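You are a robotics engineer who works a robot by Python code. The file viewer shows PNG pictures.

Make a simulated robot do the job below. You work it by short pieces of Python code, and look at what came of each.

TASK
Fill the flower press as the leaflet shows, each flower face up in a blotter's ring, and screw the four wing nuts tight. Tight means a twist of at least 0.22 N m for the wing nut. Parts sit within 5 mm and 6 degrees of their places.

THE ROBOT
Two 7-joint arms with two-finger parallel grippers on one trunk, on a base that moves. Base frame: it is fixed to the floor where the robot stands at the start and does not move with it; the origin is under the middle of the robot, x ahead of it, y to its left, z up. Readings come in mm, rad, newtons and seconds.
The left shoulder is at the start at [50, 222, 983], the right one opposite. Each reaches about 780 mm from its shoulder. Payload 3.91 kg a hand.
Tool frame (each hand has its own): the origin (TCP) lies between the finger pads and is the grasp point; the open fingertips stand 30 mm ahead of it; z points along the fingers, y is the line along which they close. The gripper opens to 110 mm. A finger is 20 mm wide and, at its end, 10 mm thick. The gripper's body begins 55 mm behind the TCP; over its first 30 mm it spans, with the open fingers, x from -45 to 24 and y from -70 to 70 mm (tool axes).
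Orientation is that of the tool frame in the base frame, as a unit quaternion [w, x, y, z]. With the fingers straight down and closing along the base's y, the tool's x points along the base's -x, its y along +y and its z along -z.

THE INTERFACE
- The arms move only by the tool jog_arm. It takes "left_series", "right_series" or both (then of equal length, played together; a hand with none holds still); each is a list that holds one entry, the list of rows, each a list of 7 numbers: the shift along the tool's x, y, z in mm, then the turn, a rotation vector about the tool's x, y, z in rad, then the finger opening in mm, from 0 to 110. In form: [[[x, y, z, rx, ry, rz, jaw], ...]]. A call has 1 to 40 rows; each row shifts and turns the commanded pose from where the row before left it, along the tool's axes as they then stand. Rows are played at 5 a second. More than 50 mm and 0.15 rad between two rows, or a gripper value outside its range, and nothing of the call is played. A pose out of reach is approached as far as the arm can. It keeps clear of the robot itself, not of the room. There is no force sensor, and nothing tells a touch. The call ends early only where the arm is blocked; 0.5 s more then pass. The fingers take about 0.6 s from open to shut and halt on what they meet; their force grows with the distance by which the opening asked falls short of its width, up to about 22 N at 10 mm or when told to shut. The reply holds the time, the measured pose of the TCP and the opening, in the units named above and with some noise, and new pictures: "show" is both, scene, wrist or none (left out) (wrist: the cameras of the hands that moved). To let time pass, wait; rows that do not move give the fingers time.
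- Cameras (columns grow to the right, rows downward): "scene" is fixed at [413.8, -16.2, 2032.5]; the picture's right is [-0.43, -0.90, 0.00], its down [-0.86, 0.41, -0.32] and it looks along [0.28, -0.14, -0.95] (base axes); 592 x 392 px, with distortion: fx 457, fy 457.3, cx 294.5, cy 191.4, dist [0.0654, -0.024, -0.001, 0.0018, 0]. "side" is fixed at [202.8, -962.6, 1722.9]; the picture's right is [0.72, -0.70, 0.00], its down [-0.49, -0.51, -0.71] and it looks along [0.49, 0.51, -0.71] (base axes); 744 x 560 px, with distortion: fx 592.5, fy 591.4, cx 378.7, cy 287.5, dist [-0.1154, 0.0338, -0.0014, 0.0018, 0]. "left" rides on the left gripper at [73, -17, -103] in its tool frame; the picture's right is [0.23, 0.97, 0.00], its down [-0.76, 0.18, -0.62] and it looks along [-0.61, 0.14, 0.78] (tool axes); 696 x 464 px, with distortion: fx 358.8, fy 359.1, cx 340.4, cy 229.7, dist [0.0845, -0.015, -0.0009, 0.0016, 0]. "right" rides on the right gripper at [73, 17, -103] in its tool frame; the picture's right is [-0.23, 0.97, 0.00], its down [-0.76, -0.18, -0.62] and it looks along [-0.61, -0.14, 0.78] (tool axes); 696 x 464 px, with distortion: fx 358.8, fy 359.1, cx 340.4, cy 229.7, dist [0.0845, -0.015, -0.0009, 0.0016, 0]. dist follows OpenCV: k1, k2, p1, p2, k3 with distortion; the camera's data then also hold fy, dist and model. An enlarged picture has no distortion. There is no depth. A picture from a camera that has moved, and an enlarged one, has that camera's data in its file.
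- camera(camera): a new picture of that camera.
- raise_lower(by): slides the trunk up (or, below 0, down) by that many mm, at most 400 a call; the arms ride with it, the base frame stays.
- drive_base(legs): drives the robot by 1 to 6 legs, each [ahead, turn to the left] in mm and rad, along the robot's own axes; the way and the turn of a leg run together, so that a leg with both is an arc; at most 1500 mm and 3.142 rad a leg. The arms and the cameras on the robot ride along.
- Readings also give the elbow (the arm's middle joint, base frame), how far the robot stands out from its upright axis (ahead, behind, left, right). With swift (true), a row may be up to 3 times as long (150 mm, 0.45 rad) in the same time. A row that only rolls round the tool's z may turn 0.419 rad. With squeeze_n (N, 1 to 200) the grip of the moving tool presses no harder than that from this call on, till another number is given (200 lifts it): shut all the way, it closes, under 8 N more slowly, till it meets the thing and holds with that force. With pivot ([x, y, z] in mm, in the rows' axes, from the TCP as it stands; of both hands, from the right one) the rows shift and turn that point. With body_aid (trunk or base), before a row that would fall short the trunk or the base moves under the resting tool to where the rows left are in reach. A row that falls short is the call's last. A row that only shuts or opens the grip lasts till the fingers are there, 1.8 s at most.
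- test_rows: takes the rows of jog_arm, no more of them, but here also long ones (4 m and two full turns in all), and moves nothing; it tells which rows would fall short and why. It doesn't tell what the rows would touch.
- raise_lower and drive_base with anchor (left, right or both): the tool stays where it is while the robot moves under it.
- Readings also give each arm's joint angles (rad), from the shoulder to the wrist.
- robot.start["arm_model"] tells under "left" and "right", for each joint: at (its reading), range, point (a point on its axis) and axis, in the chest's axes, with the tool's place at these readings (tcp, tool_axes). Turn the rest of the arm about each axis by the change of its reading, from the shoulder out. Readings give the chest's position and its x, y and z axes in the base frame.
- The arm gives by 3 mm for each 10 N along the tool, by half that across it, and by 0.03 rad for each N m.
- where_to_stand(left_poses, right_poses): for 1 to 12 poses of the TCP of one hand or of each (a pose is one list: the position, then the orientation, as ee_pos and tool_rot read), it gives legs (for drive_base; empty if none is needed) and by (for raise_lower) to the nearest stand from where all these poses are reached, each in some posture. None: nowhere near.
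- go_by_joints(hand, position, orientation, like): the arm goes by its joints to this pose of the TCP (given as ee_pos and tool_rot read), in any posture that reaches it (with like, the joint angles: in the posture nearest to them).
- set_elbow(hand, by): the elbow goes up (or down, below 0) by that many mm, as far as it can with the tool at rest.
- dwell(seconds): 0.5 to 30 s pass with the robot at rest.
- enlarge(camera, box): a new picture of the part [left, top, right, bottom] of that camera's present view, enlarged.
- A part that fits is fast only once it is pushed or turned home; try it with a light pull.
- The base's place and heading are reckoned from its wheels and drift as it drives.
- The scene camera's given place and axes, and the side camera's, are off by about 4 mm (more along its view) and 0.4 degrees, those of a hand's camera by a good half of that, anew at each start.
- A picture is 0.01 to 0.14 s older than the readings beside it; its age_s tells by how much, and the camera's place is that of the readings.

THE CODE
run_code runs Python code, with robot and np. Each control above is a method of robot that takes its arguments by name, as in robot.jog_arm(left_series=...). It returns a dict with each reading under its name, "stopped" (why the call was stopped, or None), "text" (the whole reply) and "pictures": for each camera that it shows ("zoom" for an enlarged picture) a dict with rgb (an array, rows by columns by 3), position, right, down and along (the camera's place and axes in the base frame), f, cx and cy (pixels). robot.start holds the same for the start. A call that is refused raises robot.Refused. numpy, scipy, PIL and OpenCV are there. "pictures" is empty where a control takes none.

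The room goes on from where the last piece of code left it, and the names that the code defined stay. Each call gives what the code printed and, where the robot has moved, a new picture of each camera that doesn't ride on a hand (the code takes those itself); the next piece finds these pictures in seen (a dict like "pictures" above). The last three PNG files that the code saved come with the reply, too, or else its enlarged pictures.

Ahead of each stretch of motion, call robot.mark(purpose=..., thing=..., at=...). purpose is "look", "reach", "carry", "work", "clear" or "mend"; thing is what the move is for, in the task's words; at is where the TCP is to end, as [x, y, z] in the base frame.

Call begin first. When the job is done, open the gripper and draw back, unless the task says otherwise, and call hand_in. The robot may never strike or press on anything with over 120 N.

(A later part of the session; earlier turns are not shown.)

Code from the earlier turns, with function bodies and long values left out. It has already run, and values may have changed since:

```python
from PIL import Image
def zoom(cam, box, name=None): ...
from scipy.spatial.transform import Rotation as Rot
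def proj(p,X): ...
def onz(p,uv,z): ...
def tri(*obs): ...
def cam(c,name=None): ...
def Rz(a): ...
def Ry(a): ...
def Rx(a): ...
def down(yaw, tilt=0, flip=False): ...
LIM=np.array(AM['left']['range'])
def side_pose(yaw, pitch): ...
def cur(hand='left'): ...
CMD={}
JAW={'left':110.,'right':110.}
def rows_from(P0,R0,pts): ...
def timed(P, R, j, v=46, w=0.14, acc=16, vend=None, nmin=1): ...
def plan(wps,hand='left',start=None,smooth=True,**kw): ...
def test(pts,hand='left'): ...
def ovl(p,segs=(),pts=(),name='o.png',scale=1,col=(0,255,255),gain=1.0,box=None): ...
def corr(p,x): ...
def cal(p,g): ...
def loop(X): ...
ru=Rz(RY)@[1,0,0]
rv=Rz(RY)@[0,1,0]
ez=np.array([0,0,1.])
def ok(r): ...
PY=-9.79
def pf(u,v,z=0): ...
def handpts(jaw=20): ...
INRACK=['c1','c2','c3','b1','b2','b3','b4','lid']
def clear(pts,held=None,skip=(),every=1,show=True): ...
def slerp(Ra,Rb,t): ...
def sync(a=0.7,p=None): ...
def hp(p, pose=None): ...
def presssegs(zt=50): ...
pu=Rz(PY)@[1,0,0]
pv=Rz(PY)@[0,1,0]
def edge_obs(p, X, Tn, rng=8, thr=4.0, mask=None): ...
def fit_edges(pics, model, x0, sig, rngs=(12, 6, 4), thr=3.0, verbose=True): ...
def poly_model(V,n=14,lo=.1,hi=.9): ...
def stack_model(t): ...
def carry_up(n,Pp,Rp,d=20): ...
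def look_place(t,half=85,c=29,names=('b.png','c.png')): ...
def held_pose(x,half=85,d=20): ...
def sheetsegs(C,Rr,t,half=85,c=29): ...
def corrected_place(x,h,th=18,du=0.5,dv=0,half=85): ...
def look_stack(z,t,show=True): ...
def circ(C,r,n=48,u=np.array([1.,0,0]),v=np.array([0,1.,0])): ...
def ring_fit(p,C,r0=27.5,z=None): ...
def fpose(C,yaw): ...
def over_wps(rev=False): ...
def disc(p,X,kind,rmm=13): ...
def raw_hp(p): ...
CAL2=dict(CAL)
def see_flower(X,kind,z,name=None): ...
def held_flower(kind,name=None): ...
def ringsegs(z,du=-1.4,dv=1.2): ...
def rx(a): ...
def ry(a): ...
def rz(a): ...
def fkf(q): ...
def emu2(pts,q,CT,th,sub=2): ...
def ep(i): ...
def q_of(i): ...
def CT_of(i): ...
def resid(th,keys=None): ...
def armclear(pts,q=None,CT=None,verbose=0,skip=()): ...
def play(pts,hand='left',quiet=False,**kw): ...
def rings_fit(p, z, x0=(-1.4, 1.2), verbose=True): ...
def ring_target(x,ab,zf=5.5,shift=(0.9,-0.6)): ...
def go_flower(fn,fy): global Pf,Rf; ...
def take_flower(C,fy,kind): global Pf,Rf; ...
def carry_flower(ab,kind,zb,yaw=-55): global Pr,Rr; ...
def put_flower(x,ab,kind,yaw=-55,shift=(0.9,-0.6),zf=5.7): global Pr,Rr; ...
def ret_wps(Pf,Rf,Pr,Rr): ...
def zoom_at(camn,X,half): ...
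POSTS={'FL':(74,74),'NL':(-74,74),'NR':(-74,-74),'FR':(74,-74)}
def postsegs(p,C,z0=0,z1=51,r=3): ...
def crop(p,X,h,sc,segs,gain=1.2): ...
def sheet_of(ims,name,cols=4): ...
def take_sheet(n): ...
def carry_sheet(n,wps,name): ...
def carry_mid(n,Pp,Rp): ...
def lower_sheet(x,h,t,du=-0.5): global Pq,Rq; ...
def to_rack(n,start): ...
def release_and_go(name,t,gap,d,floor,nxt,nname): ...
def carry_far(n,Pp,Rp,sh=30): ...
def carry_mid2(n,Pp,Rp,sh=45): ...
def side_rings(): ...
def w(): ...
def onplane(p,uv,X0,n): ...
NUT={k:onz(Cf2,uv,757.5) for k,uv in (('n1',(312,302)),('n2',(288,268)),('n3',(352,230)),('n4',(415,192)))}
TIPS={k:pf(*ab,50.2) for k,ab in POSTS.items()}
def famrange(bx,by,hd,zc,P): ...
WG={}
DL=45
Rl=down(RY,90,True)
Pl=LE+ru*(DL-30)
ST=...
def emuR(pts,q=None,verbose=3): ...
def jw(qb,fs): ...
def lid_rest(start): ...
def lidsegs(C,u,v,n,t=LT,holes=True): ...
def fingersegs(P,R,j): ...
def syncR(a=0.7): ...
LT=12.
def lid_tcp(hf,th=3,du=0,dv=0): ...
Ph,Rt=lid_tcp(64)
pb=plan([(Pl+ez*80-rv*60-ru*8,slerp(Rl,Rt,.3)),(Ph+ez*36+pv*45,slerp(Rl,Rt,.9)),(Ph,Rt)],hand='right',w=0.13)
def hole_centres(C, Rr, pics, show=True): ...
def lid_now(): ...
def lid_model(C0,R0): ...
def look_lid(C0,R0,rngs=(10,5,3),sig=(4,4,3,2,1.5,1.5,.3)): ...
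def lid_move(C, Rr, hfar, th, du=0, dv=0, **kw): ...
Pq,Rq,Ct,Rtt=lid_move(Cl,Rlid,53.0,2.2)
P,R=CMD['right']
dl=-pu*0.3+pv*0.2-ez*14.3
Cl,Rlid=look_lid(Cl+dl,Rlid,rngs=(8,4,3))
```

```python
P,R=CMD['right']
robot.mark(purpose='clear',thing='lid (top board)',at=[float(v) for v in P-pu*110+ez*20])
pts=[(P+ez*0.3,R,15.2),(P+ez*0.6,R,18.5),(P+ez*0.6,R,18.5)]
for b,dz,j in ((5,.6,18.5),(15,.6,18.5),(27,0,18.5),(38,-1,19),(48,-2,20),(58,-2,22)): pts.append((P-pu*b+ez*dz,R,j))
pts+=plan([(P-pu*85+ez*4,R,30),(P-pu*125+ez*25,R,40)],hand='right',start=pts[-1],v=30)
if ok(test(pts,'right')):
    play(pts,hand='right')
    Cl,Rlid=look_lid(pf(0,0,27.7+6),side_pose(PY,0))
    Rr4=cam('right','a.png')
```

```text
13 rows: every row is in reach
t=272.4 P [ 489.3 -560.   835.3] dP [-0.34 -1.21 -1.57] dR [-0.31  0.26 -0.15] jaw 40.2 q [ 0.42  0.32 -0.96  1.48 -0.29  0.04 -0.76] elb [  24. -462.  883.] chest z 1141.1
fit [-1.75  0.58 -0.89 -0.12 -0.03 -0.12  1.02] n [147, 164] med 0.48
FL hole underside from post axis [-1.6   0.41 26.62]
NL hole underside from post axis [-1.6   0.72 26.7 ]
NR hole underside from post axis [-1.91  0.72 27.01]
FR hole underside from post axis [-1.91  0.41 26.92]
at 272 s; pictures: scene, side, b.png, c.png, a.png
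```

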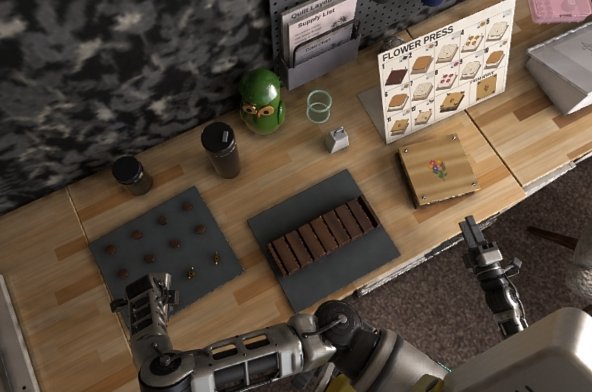

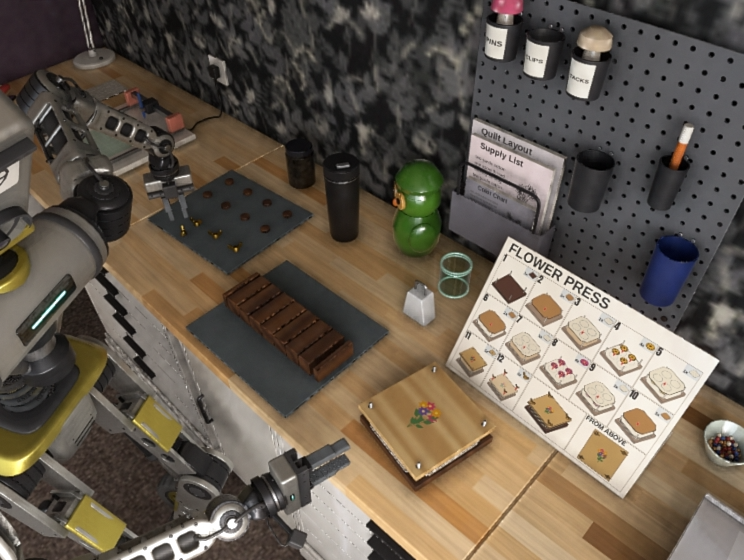

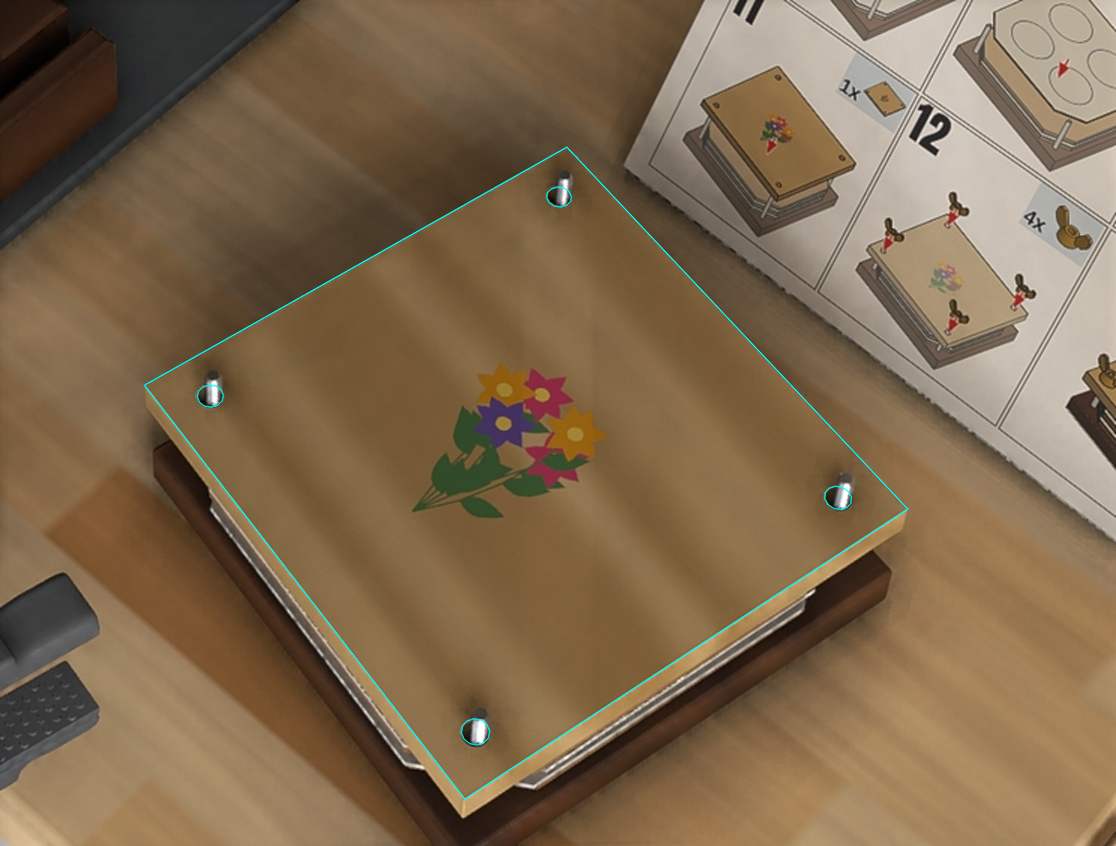

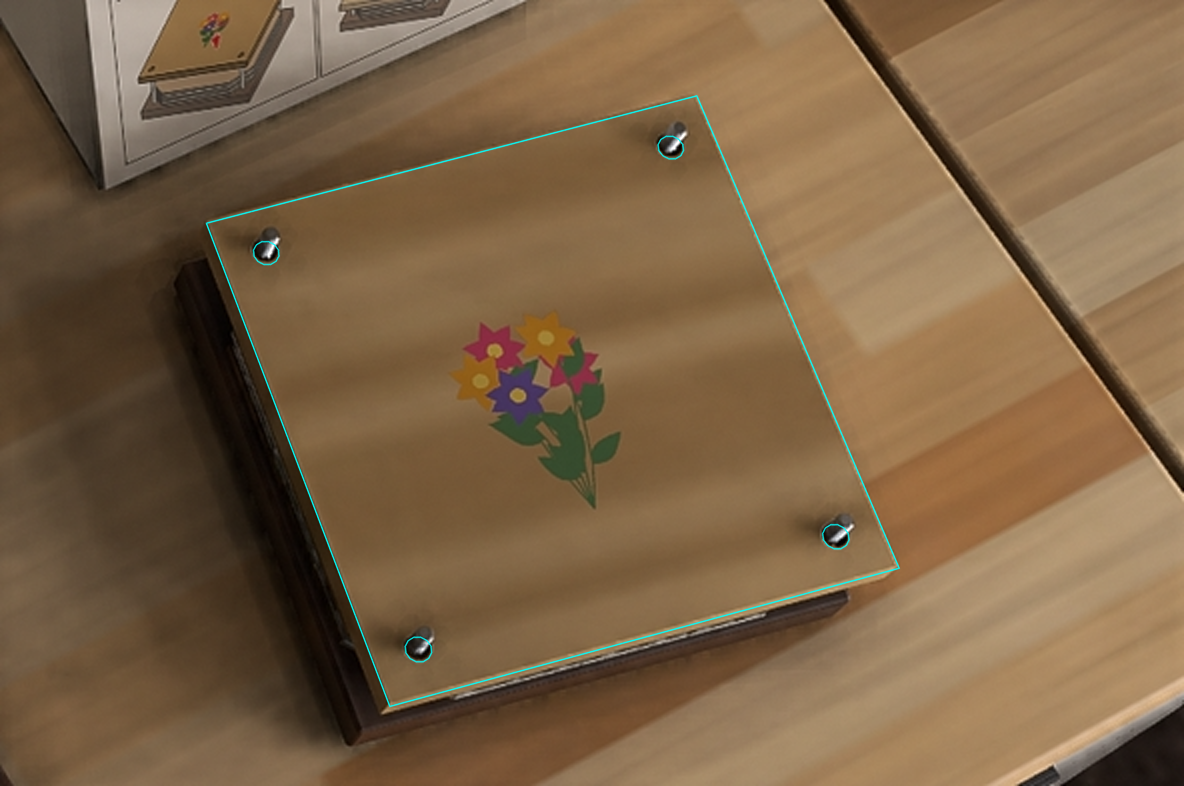

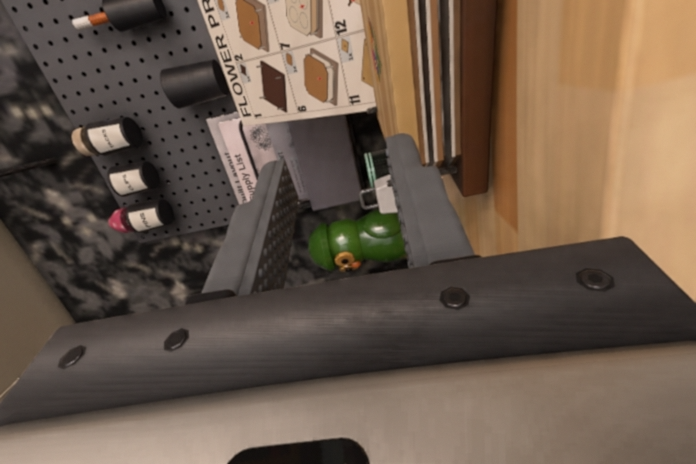

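```python
print(ST['left_ee_pos'],CMD['left'][0]); sync(0.5)
N1=raw_hp(zoom('left',[270,50,400,170],'a.png'))
Sn=corr(zoom('side',[175,210,245,260],'b.png'),CAL2['side'])
N1b=raw_hp(zoom('left',[380,60,520,240],'c.png'))
```

```text
[656.8, 235.0, 834.0] [656.99 235.19 833.18]
sync [-0.04 -0.14  0.95] [ 0.02 -0.02 -0.06]
at 272 s; pictures: a.png, b.png, c.png
```

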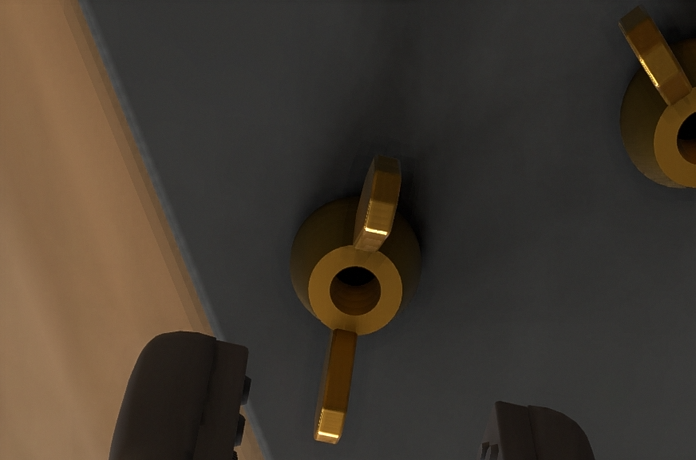

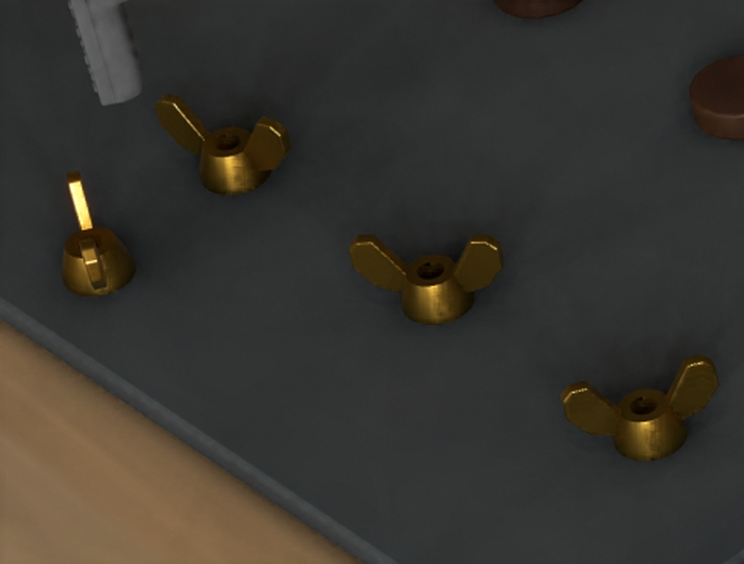

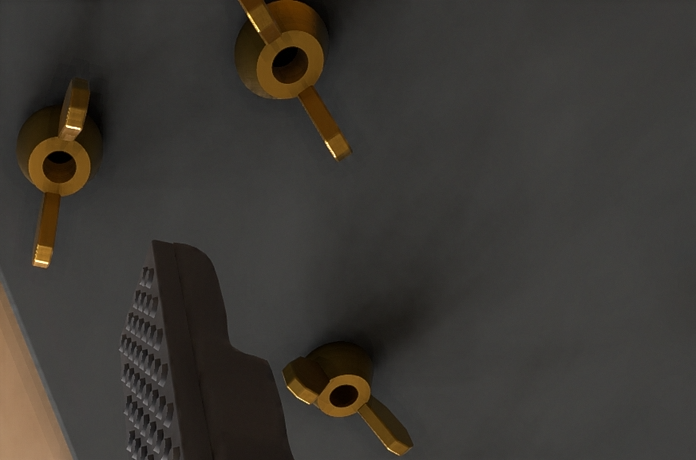

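```python
for nm,h,s in (('n1',(N1,(355.5,290)),(91,243)),('n2',(N1b,(290,64)),(228,141)),('n3',(N1b,(343,396)),(431,269))):
    X,e=tri((corr(h[0],CAL2['hand']),h[1]),(Sn,s)); X2,e2=tri((cal(h[0],'hand'),h[1]),(Sn,s)); print(nm,X,np.round(e[0],2),X2); 
    if nm=='n3': A3=X
    if nm=='n1': A1=X
w3=Rz(WG['n3'])@[1,0,0]; n3n=np.cross(w3,ez); n3n*=np.sign(n3n@(Sn['position']-A3))
for nm,uv in (('top in L',(372,239)),('top out L',(357,240)),('tip L',(349,253)),('low L',(356,270)),('low2 L',(378,287)),('root low L',(403,293)),('root top L',(406,268)),('top in R',(477,241)),('top out R',(496,241)),('tip R',(504,257)),('low R',(497,276)),('root low R',(467,294)),('root top R',(456,268))):
    X=onplane(Sn,uv,A3+n3n*1.6,n3n)-A3; print(nm,round(X@w3,1),round(X[2],1))
for nm,uv in (('base L',(401,300)),('base R',(475,298))):
    X=onplane(Sn,uv,A3,n3n)-A3; print(nm,round(X@w3,1),round(X[2],1))
p=cal(N1,'hand')
print('top dia',np.linalg.norm(onz(p,(308,290),A1[2])-onz(p,(403,290),A1[2])),'hole',np.linalg.norm(onz(p,(330,290),A1[2])-onz(p,(381,290),A1[2])),'base',np.linalg.norm(onz(p,(290,258),A1[2]-12)-onz(p,(422,258),A1[2]-12)),'wing t',np.linalg.norm(onz(p,(316,432),A1[2]+10)-onz(p,(342,435),A1[2]+10)))
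print('base centre',onplane(p,(356,259),A1,Rz(WG['n1'])@[1,0,0]))
```

```text
n1 [657.5  235.03 757.2 ] 0.05 [657.22 235.15 757.17]
n2 [703.5  246.42 757.62] 0.14 [703.29 246.48 757.56]
n3 [712.54 167.   757.59] 0.24 [712.21 166.89 757.63]
top in L 11.8 11.2
top out L 15.6 10.9
tip L 18.4 6.8
low L 17.8 1.4
low2 L 13.5 -4.1
root low L 7.7 -6.1
root top L 5.3 1.9
top in R -13.8 10.3
top out R -18.5 10.2
tip R -19.5 5.1
low R -16.7 -0.9
root low R -8.1 -6.6
root top R -7.0 1.8
base L 9.2 -9.7
base R -9.3 -9.3
top dia 12.498067046334274 hole 6.709488596232765 base 18.264035155637345 wing t 3.4771608895976374
base centre [657.   235.26 746.54]
at 272 s; pictures: none, as the robot has not moved
```

```python
Fz=raw_hp(zoom('left',[280,120,400,200]))
P,R=CMD['left']; pc=cal(Fz,'hand')
s=[]
for g in(-1,1): s+=loop([P+R@[a,g*13,b] for a,b in((10,30),(-10,30),(-10,0),(10,0))])
ovl(pc,s,name='a.png',scale=1.6,gain=2.2)
```

```text
at 272 s; pictures: a.png
```

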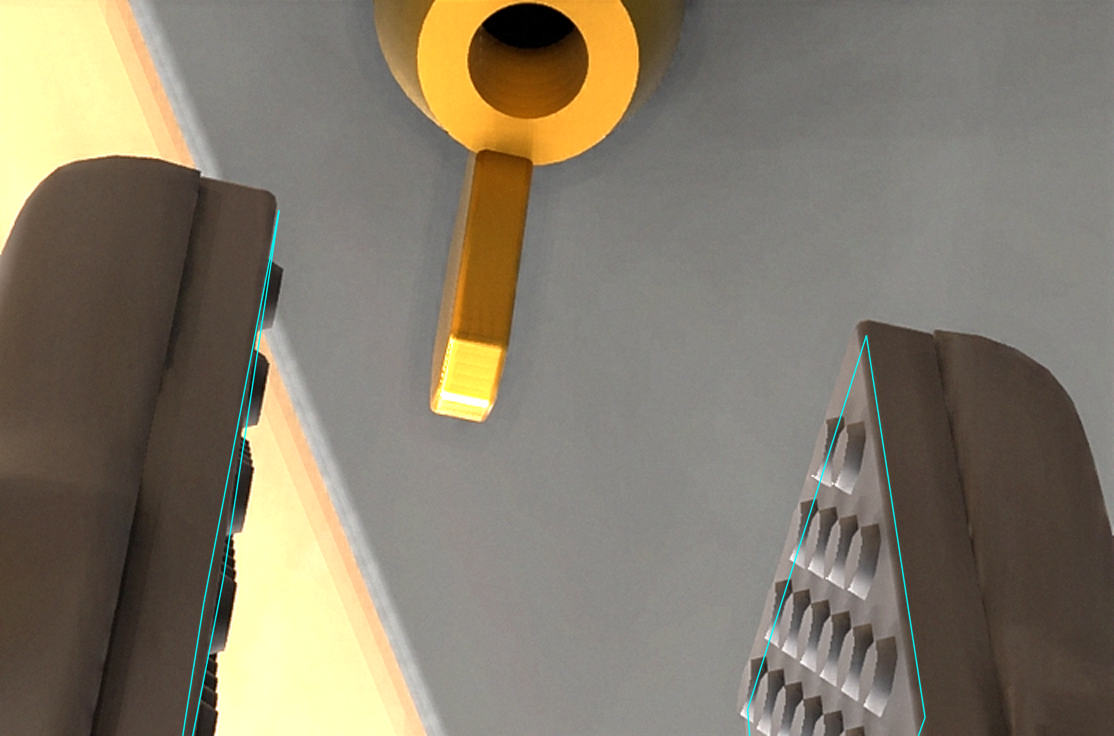

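```python
INRACK.clear()
print({k:v for k,v in ST.items() if k not in('pictures','text')})
```

```text
{'stopped': None, 'time_s': 272.4, 'left_ee_pos': [656.8, 235.0, 834.0], 'left_tool_rot': [0.0, 0.839, 0.544, 0.002], 'left_opening': 24.0, 'left_joint angles': [1.168, 2.56, -2.152, 1.679, -1.206, 0.77, 1.054], 'left_elbow': [454.1, 196.9, 1224.5], 'right_ee_pos': [489.3, -560.0, 835.3], 'right_tool_rot': [0.444, -0.467, 0.552, -0.529], 'right_opening': 40.2, 'right_joint angles': [0.419, 0.321, -0.956, 1.482, -0.293, 0.045, -0.759], 'right_elbow': [23.8, -461.6, 883.2], "right joints allow a turn about the tool's z of": [5.236, -3.142], 'trunk travel left (down, up)': [-382.0, 100.0], 'robot x, y, heading': [197.1, -154.9, -1.047], 'stands out': [524.0, 293.0, 669.0, 373.0], 'chest position': [195.4, -155.6, 1141.1], 'chest axes': [[0.5016, -0.8651, 0.0], [0.8651, 0.5016, 0.0], [0.0, 0.0, 1.0]]}
at 272 s; pictures: none, as the robot has not moved
```

```python
p=cam('left','a.png'); s=cam('side','b.png'); c=cam('scene','c.png')
```

```text
at 272 s; pictures: a.png, b.png, c.png
```

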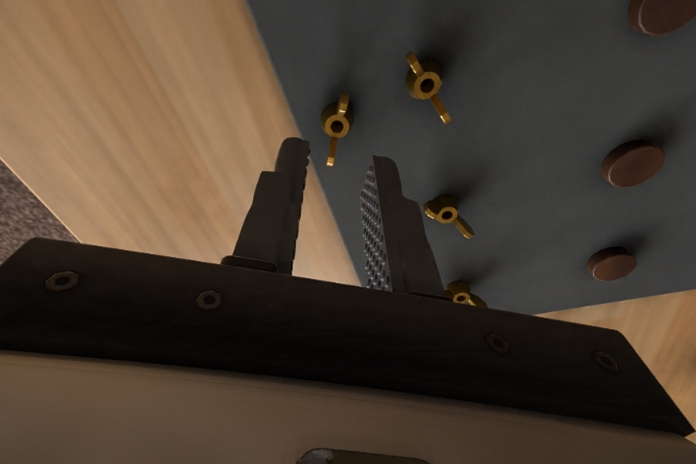

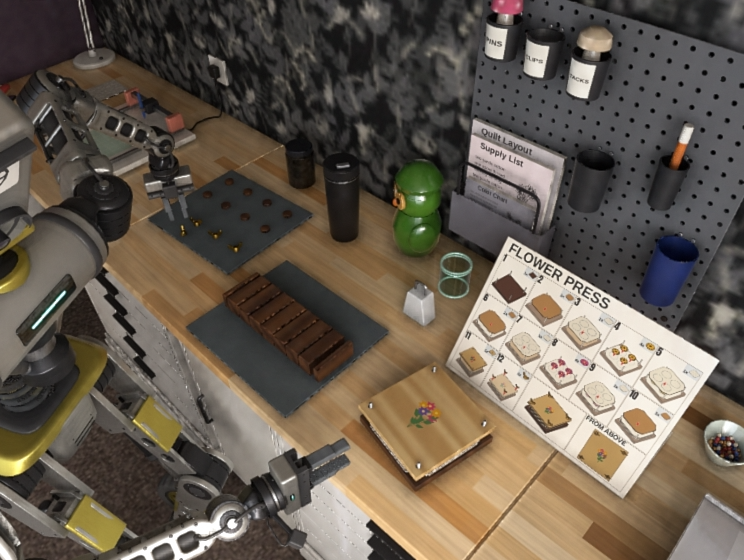

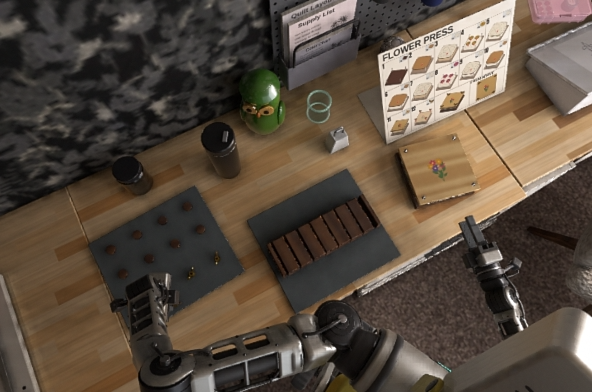

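```python
z=zoom('left',[270,70,410,190],'a.png')
z2=zoom('side',[455,335,655,485],'b.png')
H=hp(z)
P,R=CMD['left']; print(P,R)
def nutsegs(C,w,up=ez):
    # C hub-top centre, w wing direction (unit)
    n=np.cross(up,w); s=loop(circ(C,6.25,24,w,n))+loop(circ(C,3.3,16,w,n))+loop(circ(C-up*11.5,9,24,w,n))
    for g in(-1,1):
        s+=loop([C+w*g*a+n*b+up*10.5 for a,b in((12.5,1.75),(19,1.75),(19,-1.75),(12.5,-1.75))])
    return s
wd=lambda a:np.array([np.cos(np.radians(a)),np.sin(np.radians(a)),0])
print(NUT,WG)
k=list(NUT.keys())[0] if isinstance(NUT,dict) else 0
ovl(H,nutsegs(np.array(NUT[k]),wd(65.9))+fingersegs(P,R,24),name='c.png',gain=1.5)
```

```text
[656.97 235.12 833.65] [[ 0.41  0.91  0.  ]
 [ 0.91 -0.41  0.  ]
 [ 0.    0.   -1.  ]]
{'n1': array([657.29, 234.65, 757.5 ]), 'n2': array([703.38, 245.96, 757.5 ]), 'n3': array([712.49, 166.3 , 757.5 ]), 'n4': array([722.28,  85.97, 757.5 ])} {'n1': np.float64(65.89193818443636), 'n2': np.float64(118.65966517777714), 'n3': np.float64(136.83803481360974), 'n4': np.float64(155.80076806924959)}
at 272 s; pictures: a.png, b.png, c.png
```

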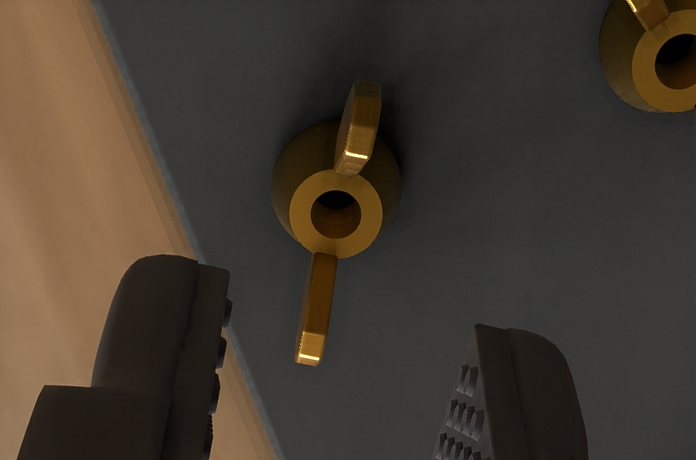

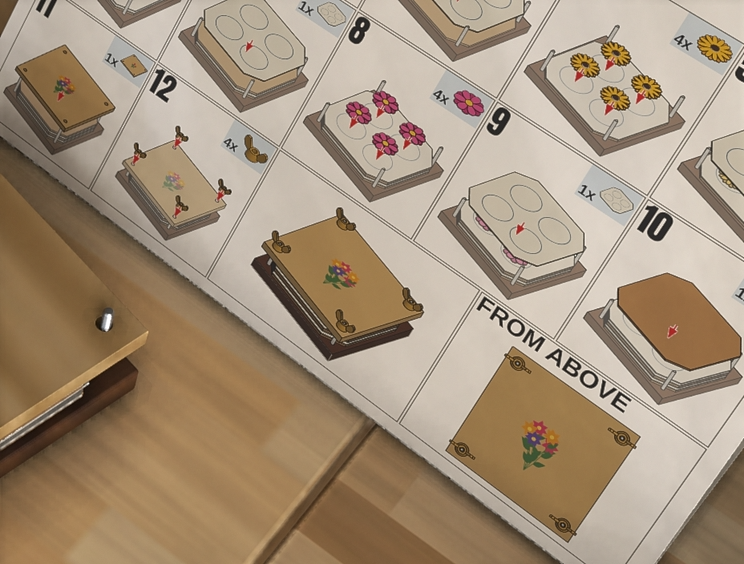

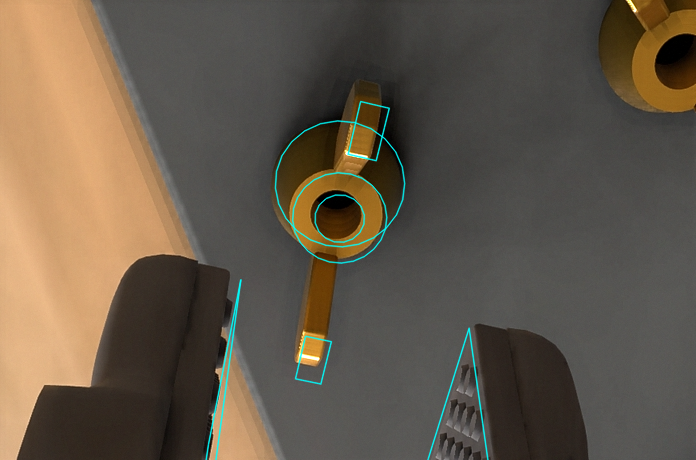

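```python
def nut_model(C0,w0,up=ez,wings=True):
    # x: dx,dy,dz,dyaw ; fits hub-top rim + hole
    def m(x,p):
        C=C0+x[:3]; w=Rot.from_rotvec(up*np.radians(x[3])).as_matrix()@w0; n=np.cross(up,w)
        an=np.radians(np.arange(0,360,12)); a1=an[np.abs(np.sin(an))>.4]
        X=[C+6.25*(np.outer(np.cos(a1),w)+np.outer(np.sin(a1),n)),C+3.3*(np.outer(np.cos(an),w)+np.outer(np.sin(an),n))]
        T=[np.outer(-np.sin(a1),w)+np.outer(np.cos(a1),n),np.outer(-np.sin(an),w)+np.outer(np.cos(an),n)]
        return np.vstack(X),np.vstack(T)
    return m
x=fit_edges([H],nut_model(NUT['n1'],wd(65.9)),[0,0,0,0],(2,2,.01,1),rngs=(10,6,4))
C=NUT['n1']+x[:3]; print(C, R.T@(C-P))
ovl(H,nutsegs(C,wd(65.9)),name='a.png',gain=1.6,box=(220,50,460,390),scale=2)
# right-hand clearance to left hand at NL
PR,RR=CMD['right']; XR=PR+handpts(40)@RR.T
for k in TIPS:
    d=1e9
    for a in range(0,360,10):
        XL=np.array([TIPS[k][0],TIPS[k][1],835])+handpts(45)@down(a,0,True).T
        d=min(d,np.linalg.norm(XL[:,None]-XR[None],axis=2).min())
    print(k,TIPS[k],d)
pr=cam('right','b.png')
```

```text
fit [-0.39  0.64 -0.   -0.  ] n [54] med 0.29
[656.9  235.29 757.5 ] [-0.12 -0.24 76.15]
FL [ 770.78 -535.39  808.4 ] 157.96580009979203
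NL [ 624.94 -510.22  808.4 ] 47.67765270936283
NR [ 599.77 -656.07  808.4 ] 50.97282051898286
FR [ 745.61 -681.23  808.4 ] 159.4591233481803
at 272 s; pictures: a.png, b.png
```

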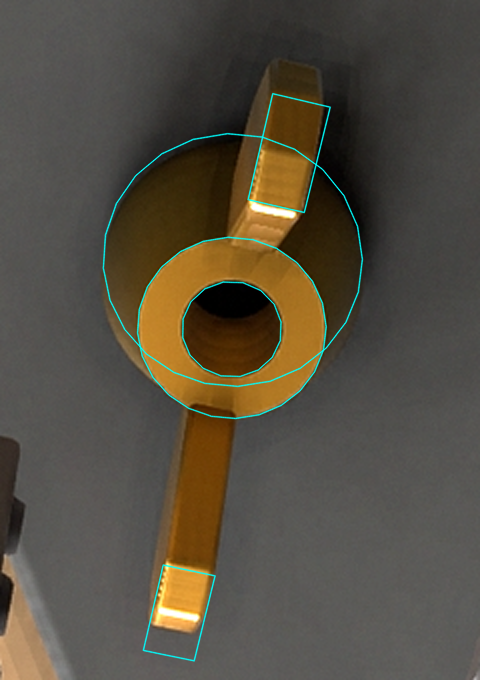

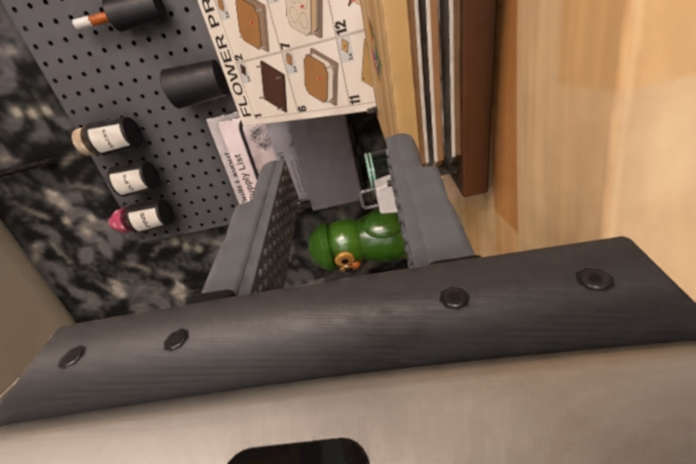

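```python
def play2(ptsL,ptsR,**kw):
    global ST
    n=max(len(ptsL),len(ptsR)); ptsL=ptsL+[ptsL[-1]]*(n-len(ptsL)); ptsR=ptsR+[ptsR[-1]]*(n-len(ptsR))
    r=robot.jog_arm(left_series=[rows_from(*CMD['left'],ptsL)],right_series=[rows_from(*CMD['right'],ptsR)],**kw); ST=r
    JAW['left']=ptsL[-1][2]; JAW['right']=ptsR[-1][2]
    if r['stopped']:
        print('STOPPED',r['text']); CMD['left']=cur('left'); CMD['right']=cur('right'); raise RuntimeError
    CMD['left']=ptsL[-1][:2]; CMD['right']=ptsR[-1][:2]
    for h in('left','right'):
        P,R=cur(h); print(h,r['time_s'],P,P-CMD[h][0],np.degrees(Rot.from_matrix(R@CMD[h][1].T).as_rotvec()),r[h+'_opening'],r[h+'_joint angles'])
    return r
import inspect; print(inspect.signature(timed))
PR,RR=CMD['right']
for b in(50,70,90):
    q=dict(pr); q['position']=np.array(pr['position'])-RR[:,2]*b
    print(b,[proj(q,TIPS[k])[0].round() for k in TIPS])
Pg=np.array([656.9,235.29,789.0])-R[:,0]*0.4
ptsL=plan([(Pg,R,18)],v=18,acc=8)
ptsR=plan([(PR-RR[:,2]*70,RR,40)],hand='right',v=25,acc=12)
test(ptsL); test(ptsR,'right')
```

```text
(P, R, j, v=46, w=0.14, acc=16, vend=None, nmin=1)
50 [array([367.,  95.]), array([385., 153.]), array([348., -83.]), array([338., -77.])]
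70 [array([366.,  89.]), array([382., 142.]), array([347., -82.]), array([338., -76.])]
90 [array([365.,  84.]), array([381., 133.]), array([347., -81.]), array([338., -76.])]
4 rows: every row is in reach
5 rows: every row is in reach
at 272 s; pictures: scene, side
```

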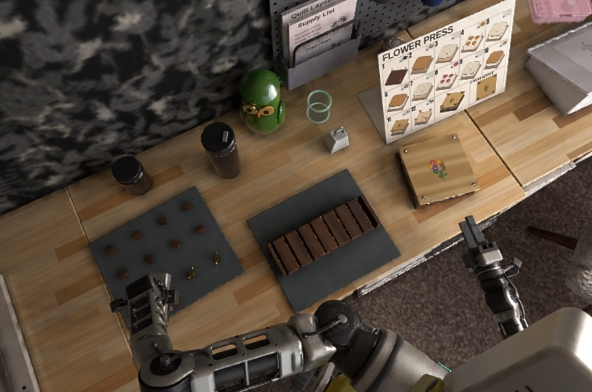

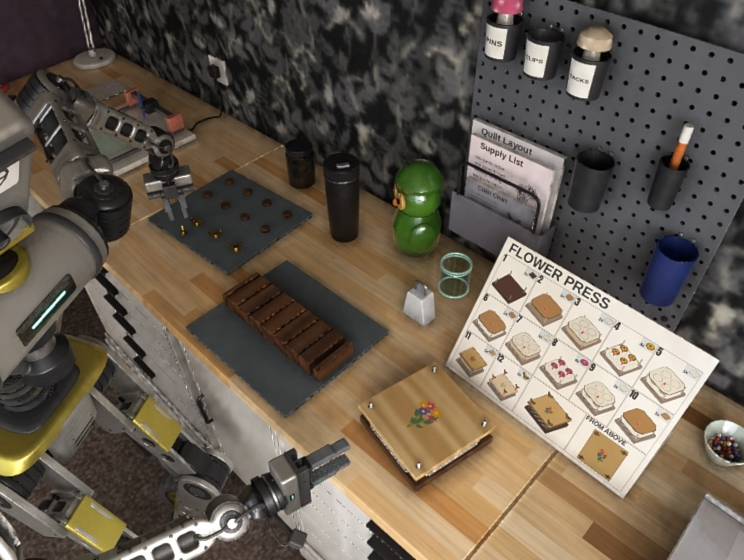

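```python
ptsR=plan([(PR-RR[:,2]*90,RR,60)],hand='right',v=30,acc=16)
r=test(ptsR,'right')
robot.mark(purpose='reach',thing='wing nut',at=[float(v) for v in Pg])
r=play2(ptsL,ptsR)
z=zoom('left',[270,110,410,230]); H=hp(z); P,R=CMD['left']
x=fit_edges([H],nut_model(np.array([656.9,235.29,757.5]),wd(65.9)),[0,0,0,0],(2,2,.01,1),rngs=(14,6,4))
C=np.array([656.9,235.29,757.5])+x[:3]; print(C, R.T@(C-P))
ovl(H,nutsegs(C,wd(65.9))+fingersegs(P,R,18),name='a.png',gain=1.6)
S=zoom_at('side',C+ez*8,30); ovl(S,nutsegs(C,wd(65.9))+fingersegs(P,R,18),name='b.png',gain=1.6); Image.fromarray(np.clip(S['rgb']*1.6,0,255).astype(np.uint8)).save('c.png')
```

```text
5 rows: every row is in reach
left 274.0 [656.5 235.4 789.3] [-0.24  0.48  0.3 ] [-0.04 -0.2   0.11] 18.0 [1.162, 2.412, -2.323, 1.606, -1.075, 0.586, 0.995]
right 274.0 [ 401.2 -542.8  839.8] [ 0.22  1.   -0.87] [-0.1   0.01 -0.15] 60.4 [0.209, 0.553, -0.859, 1.773, -0.293, 0.058, -0.761]
fit [-0.85  0.25 -0.    0.  ] n [54] med 0.5
[656.05 235.54 757.5 ] [ 0.19 -0.92 31.5 ]
at 274 s; pictures: scene, side, a.png, b.png, c.png
```

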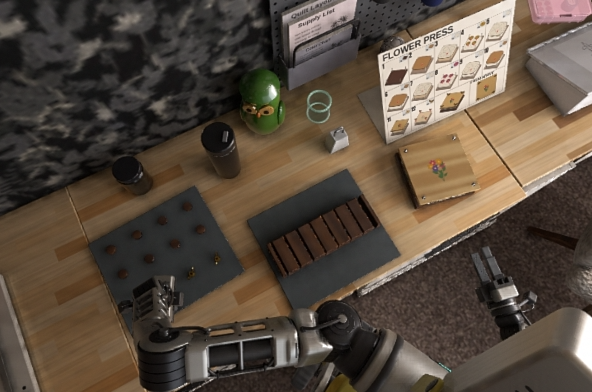

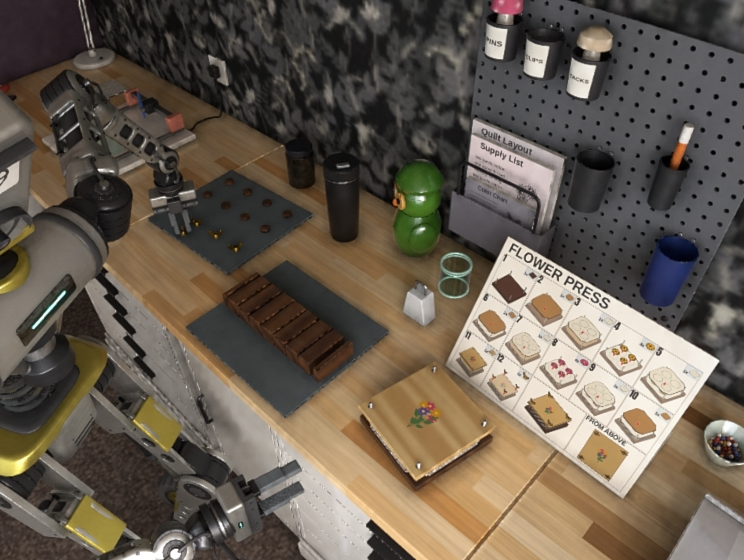

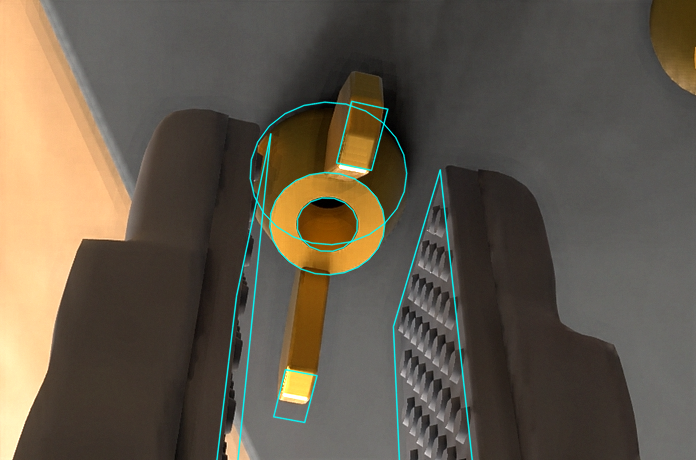

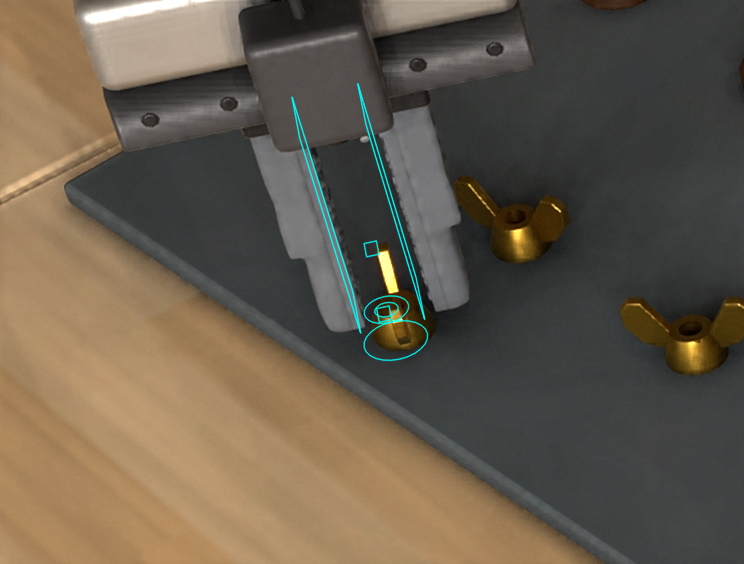

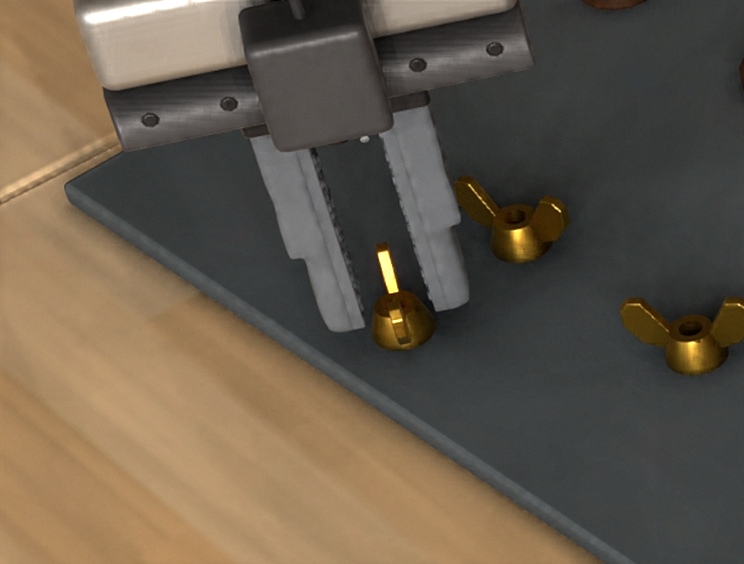

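```python
P,R=CMD['left']
r=play([(P-R[:,1]*0.7,R,9),(P-R[:,1]*0.7,R,0),(P-R[:,1]*0.7,R,0)])
z=zoom('left',[270,110,410,230]); H=hp(z); P,R=CMD['left']
ovl(H,nutsegs(P+R@[0.2,0,31.5],wd(65.9))+fingersegs(P,R,3.5),name='a.png',gain=1.6)
S=zoom_at('side',C+ez*8,25); Image.fromarray(np.clip(S['rgb']*1.6,0,255).astype(np.uint8)).save('c.png')
Image.fromarray(np.clip(z['rgb']*1.6,0,255).astype(np.uint8)).save('b.png')
```

```text
t=275.2 P [656.6 234.3 788.4] dP [ 0.5  -0.91 -0.6 ] dR [-0.04 -0.2   0.11] jaw 2.7 q [ 1.16  2.42 -2.32  1.61 -1.07  0.58  0.99] elb [ 492.  191. 1216.] chest z 1141.0
at 275 s; pictures: scene, side, a.png, c.png, b.png
```

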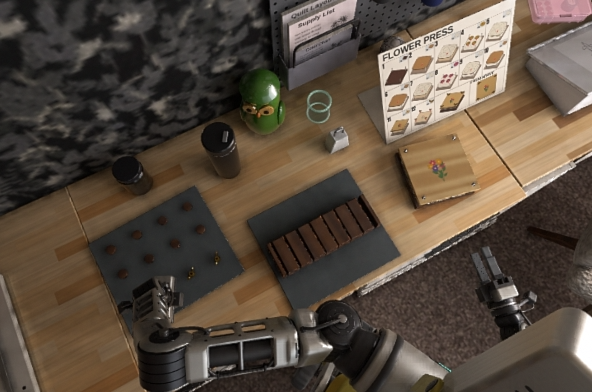

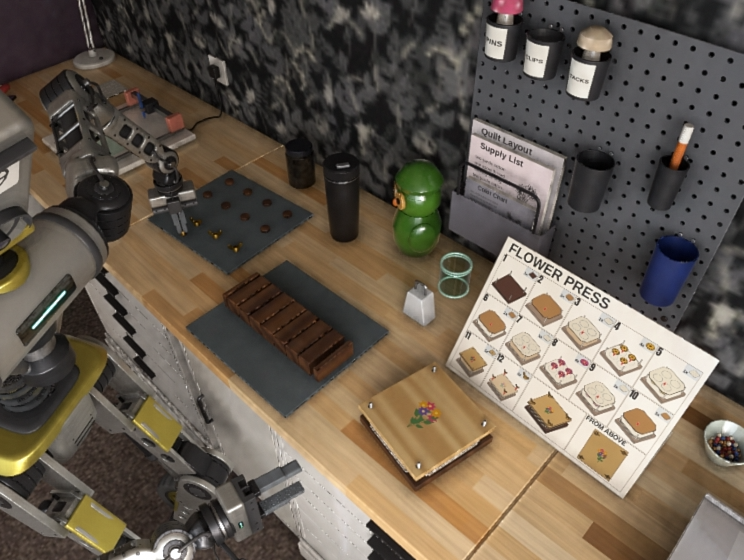

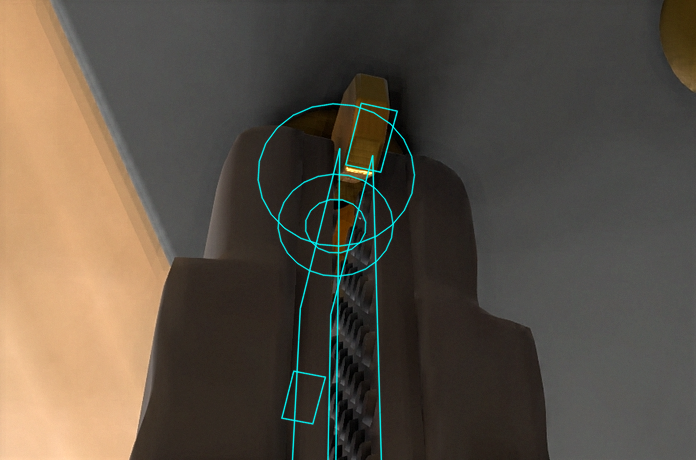

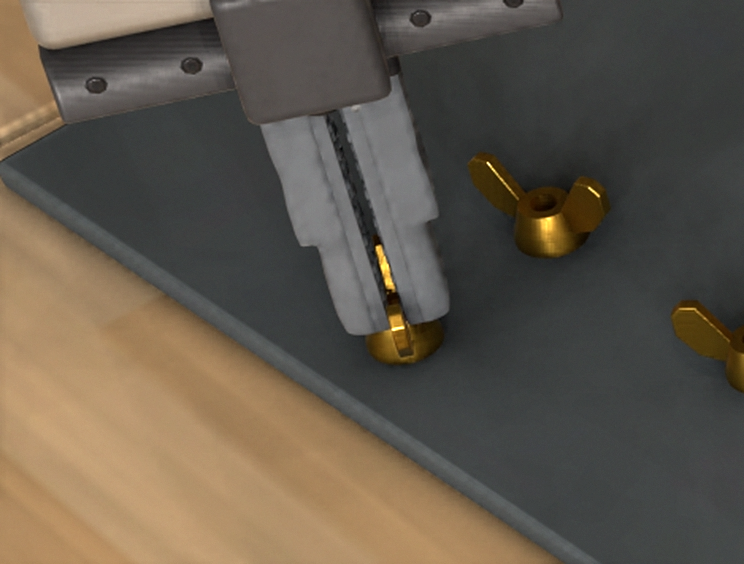

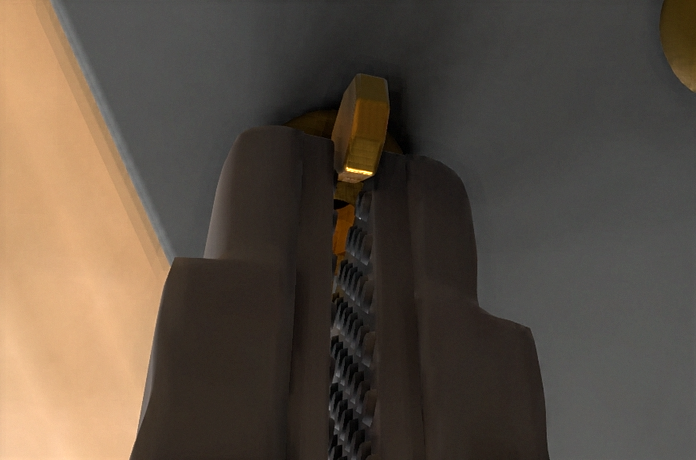

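```python
NIH=np.array([-0.1,-0.2,31.5])  # hub top in tool frame
P,R=CMD['left']
for yw in (40,55):
    Rh=down(yw,0,True); Ph=np.array([*TIPS['NL'][:2],875.5])
    pts=plan([(P+[0,0,30],R),(np.array([665,150,870.]),down(64,0,True)),(np.array([680,-150,885.]),down((64+yw)/2,0,True)),(np.array([640,-440,880.]),down(yw+1,0,True)),(Ph,Rh)],v=46,acc=12)
    r=test(pts); o=armclear(pts,verbose=3); clear(pts)
    # roll range at the post
    q=o[-1][0]; P2=Ph-[0,0,26]
    seq=[(P2,Rh,0)]+[(P2,down(yw-a,0,True),0) for a in np.arange(20,381,20)]
    o2=armclear(seq,q=q,verbose=3)
print(LIM)
```

```text
21 rows: every row is in reach
1 [656. 235. 800.] [ 1.11  2.42 -2.29  1.63 -1.04  0.59  0.98] [ 492.  188. 1224.] 0.0
4 [663. 173. 865.] [ 0.76  2.47 -2.03  1.91 -0.95  0.54  1.09] [ 505.  150. 1296.] 0.0
7 [673.  41. 879.] [ 0.3   2.4  -1.58  2.21 -1.02  0.34  1.5 ] [ 570.   73. 1337.] 0.0
10 [679. -92. 885.] [-0.14  2.4  -0.94  2.3  -1.15  0.32  2.03] [ 617.  -16. 1346.] 0.0
13 [ 676. -226.  885.] [-0.44  2.34 -0.29  2.19 -1.25  0.56  2.41] [ 654.  -68. 1316.] 0.0
16 [ 655. -358.  882.] [-0.87  2.42  0.32  1.92 -1.19  0.77  2.51] [ 672. -151. 1273.] 0.0
19 [ 633. -477.  878.] [-1.15  2.57  0.65  1.52 -1.08  0.93  2.44] [ 665. -219. 1231.] 24.9
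21 [ 625. -510.  876.] [-1.15  2.57  0.65  1.4  -0.99  0.93  2.39] [ 665. -219. 1231.] 66.0
arm clearance (1000000000.0,) max err 66.0 end elbow [ 665. -219. 1231.] q [-1.15  2.57  0.65  1.4  -0.99  0.93  2.39]
{('hand', 'table'): (30.8, 1)}
1 [ 625. -510.  850.] [-1.15  2.57  0.6   1.39 -0.97  0.86  2.38] [ 665. -219. 1230.] 84.0
4 [ 625. -510.  850.] [-1.15  2.57  0.63  1.39 -1.    0.87  1.34] [ 665. -219. 1230.] 84.8
7 [ 625. -510.  850.] [-1.15  2.57  0.63  1.39 -1.    0.87  0.3 ] [ 665. -219. 1230.] 84.8
10 [ 625. -510.  850.] [-1.15  2.57  0.63  1.39 -1.    0.87 -0.75] [ 665. -219. 1230.] 84.8
13 [ 625. -510.  850.] [-1.15  2.57  0.63  1.39 -1.    0.88 -1.8 ] [ 665. -219. 1230.] 84.8
16 [ 625. -510.  850.] [-1.15  2.57  0.63  1.39 -1.    0.88 -2.84] [ 665. -219. 1230.] 84.9
19 [ 625. -510.  850.] [-1.15  2.57  0.87  1.4  -1.16  0.98 -3.  ] [ 663. -221. 1234.] 115.3
20 [ 625. -510.  850.] [-1.15  2.55  0.93  1.41 -1.17  0.97 -3.  ] [ 664. -218. 1234.] 129.2
arm clearance (1000000000.0,) max err 129.2 end elbow [ 664. -218. 1234.] q [-1.15  2.55  0.93  1.41 -1.17  0.97 -3.  ]
21 rows: every row is in reach
1 [656. 235. 800.] [ 1.11  2.42 -2.29  1.63 -1.04  0.59  0.98] [ 492.  188. 1224.] 0.0
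4 [663. 173. 865.] [ 0.76  2.47 -2.03  1.91 -0.95  0.54  1.09] [ 505.  150. 1296.] 0.0
7 [673.  41. 879.] [ 0.29  2.4  -1.58  2.21 -1.01  0.34  1.54] [ 571.   72. 1338.] 0.0
10 [679. -92. 885.] [-0.16  2.41 -0.93  2.3  -1.11  0.29  2.1 ] [ 618.  -22. 1348.] 0.0
13 [ 676. -226.  885.] [-0.46  2.39 -0.3   2.19 -1.2   0.51  2.54] [ 649.  -80. 1322.] 0.0
16 [ 655. -358.  882.] [-0.86  2.44  0.3   1.92 -1.17  0.75  2.73] [ 669. -155. 1277.] 0.0
19 [ 633. -477.  878.] [-1.15  2.57  0.65  1.52 -1.07  0.93  2.7 ] [ 665. -219. 1231.] 25.3
21 [ 625. -510.  876.] [-1.15  2.57  0.65  1.4  -0.99  0.93  2.65] [ 665. -219. 1231.] 66.1
arm clearance (1000000000.0,) max err 66.1 end elbow [ 665. -219. 1231.] q [-1.15  2.57  0.65  1.4  -0.99  0.93  2.65]
{('hand', 'table'): (30.8, 1)}
1 [ 625. -510.  850.] [-1.15  2.57  0.6   1.39 -0.97  0.86  2.64] [ 665. -219. 1230.] 84.0
4 [ 625. -510.  850.] [-1.15  2.57  0.63  1.39 -1.    0.87  1.6 ] [ 665. -219. 1230.] 84.7
7 [ 625. -510.  850.] [-1.15  2.57  0.63  1.39 -1.    0.87  0.56] [ 665. -219. 1230.] 84.8
10 [ 625. -510.  850.] [-1.15  2.57  0.63  1.39 -1.    0.87 -0.49] [ 665. -219. 1230.] 84.8
13 [ 625. -510.  850.] [-1.15  2.57  0.63  1.39 -1.    0.88 -1.54] [ 665. -219. 1230.] 84.8
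16 [ 625. -510.  850.] [-1.15  2.57  0.63  1.39 -1.    0.88 -2.58] [ 665. -219. 1230.] 84.8
19 [ 625. -510.  850.] [-1.15  2.57  0.82  1.39 -1.14  0.97 -3.  ] [ 663. -221. 1233.] 105.0
20 [ 625. -510.  850.] [-1.15  2.57  0.89  1.4  -1.16  0.98 -3.  ] [ 663. -221. 1234.] 118.6
arm clearance (1000000000.0,) max err 118.6 end elbow [ 663. -221. 1234.] q [-1.15  2.57  0.89  1.4  -1.16  0.98 -3.  ]
[[-1.15  2.97]
 [-0.4   2.57]
 [-2.57  2.57]
 [ 0.03  2.51]
 [-2.86  2.86]
 [-2.01  2.01]
 [-3.    3.  ]]
at 275 s; pictures: scene, side
```

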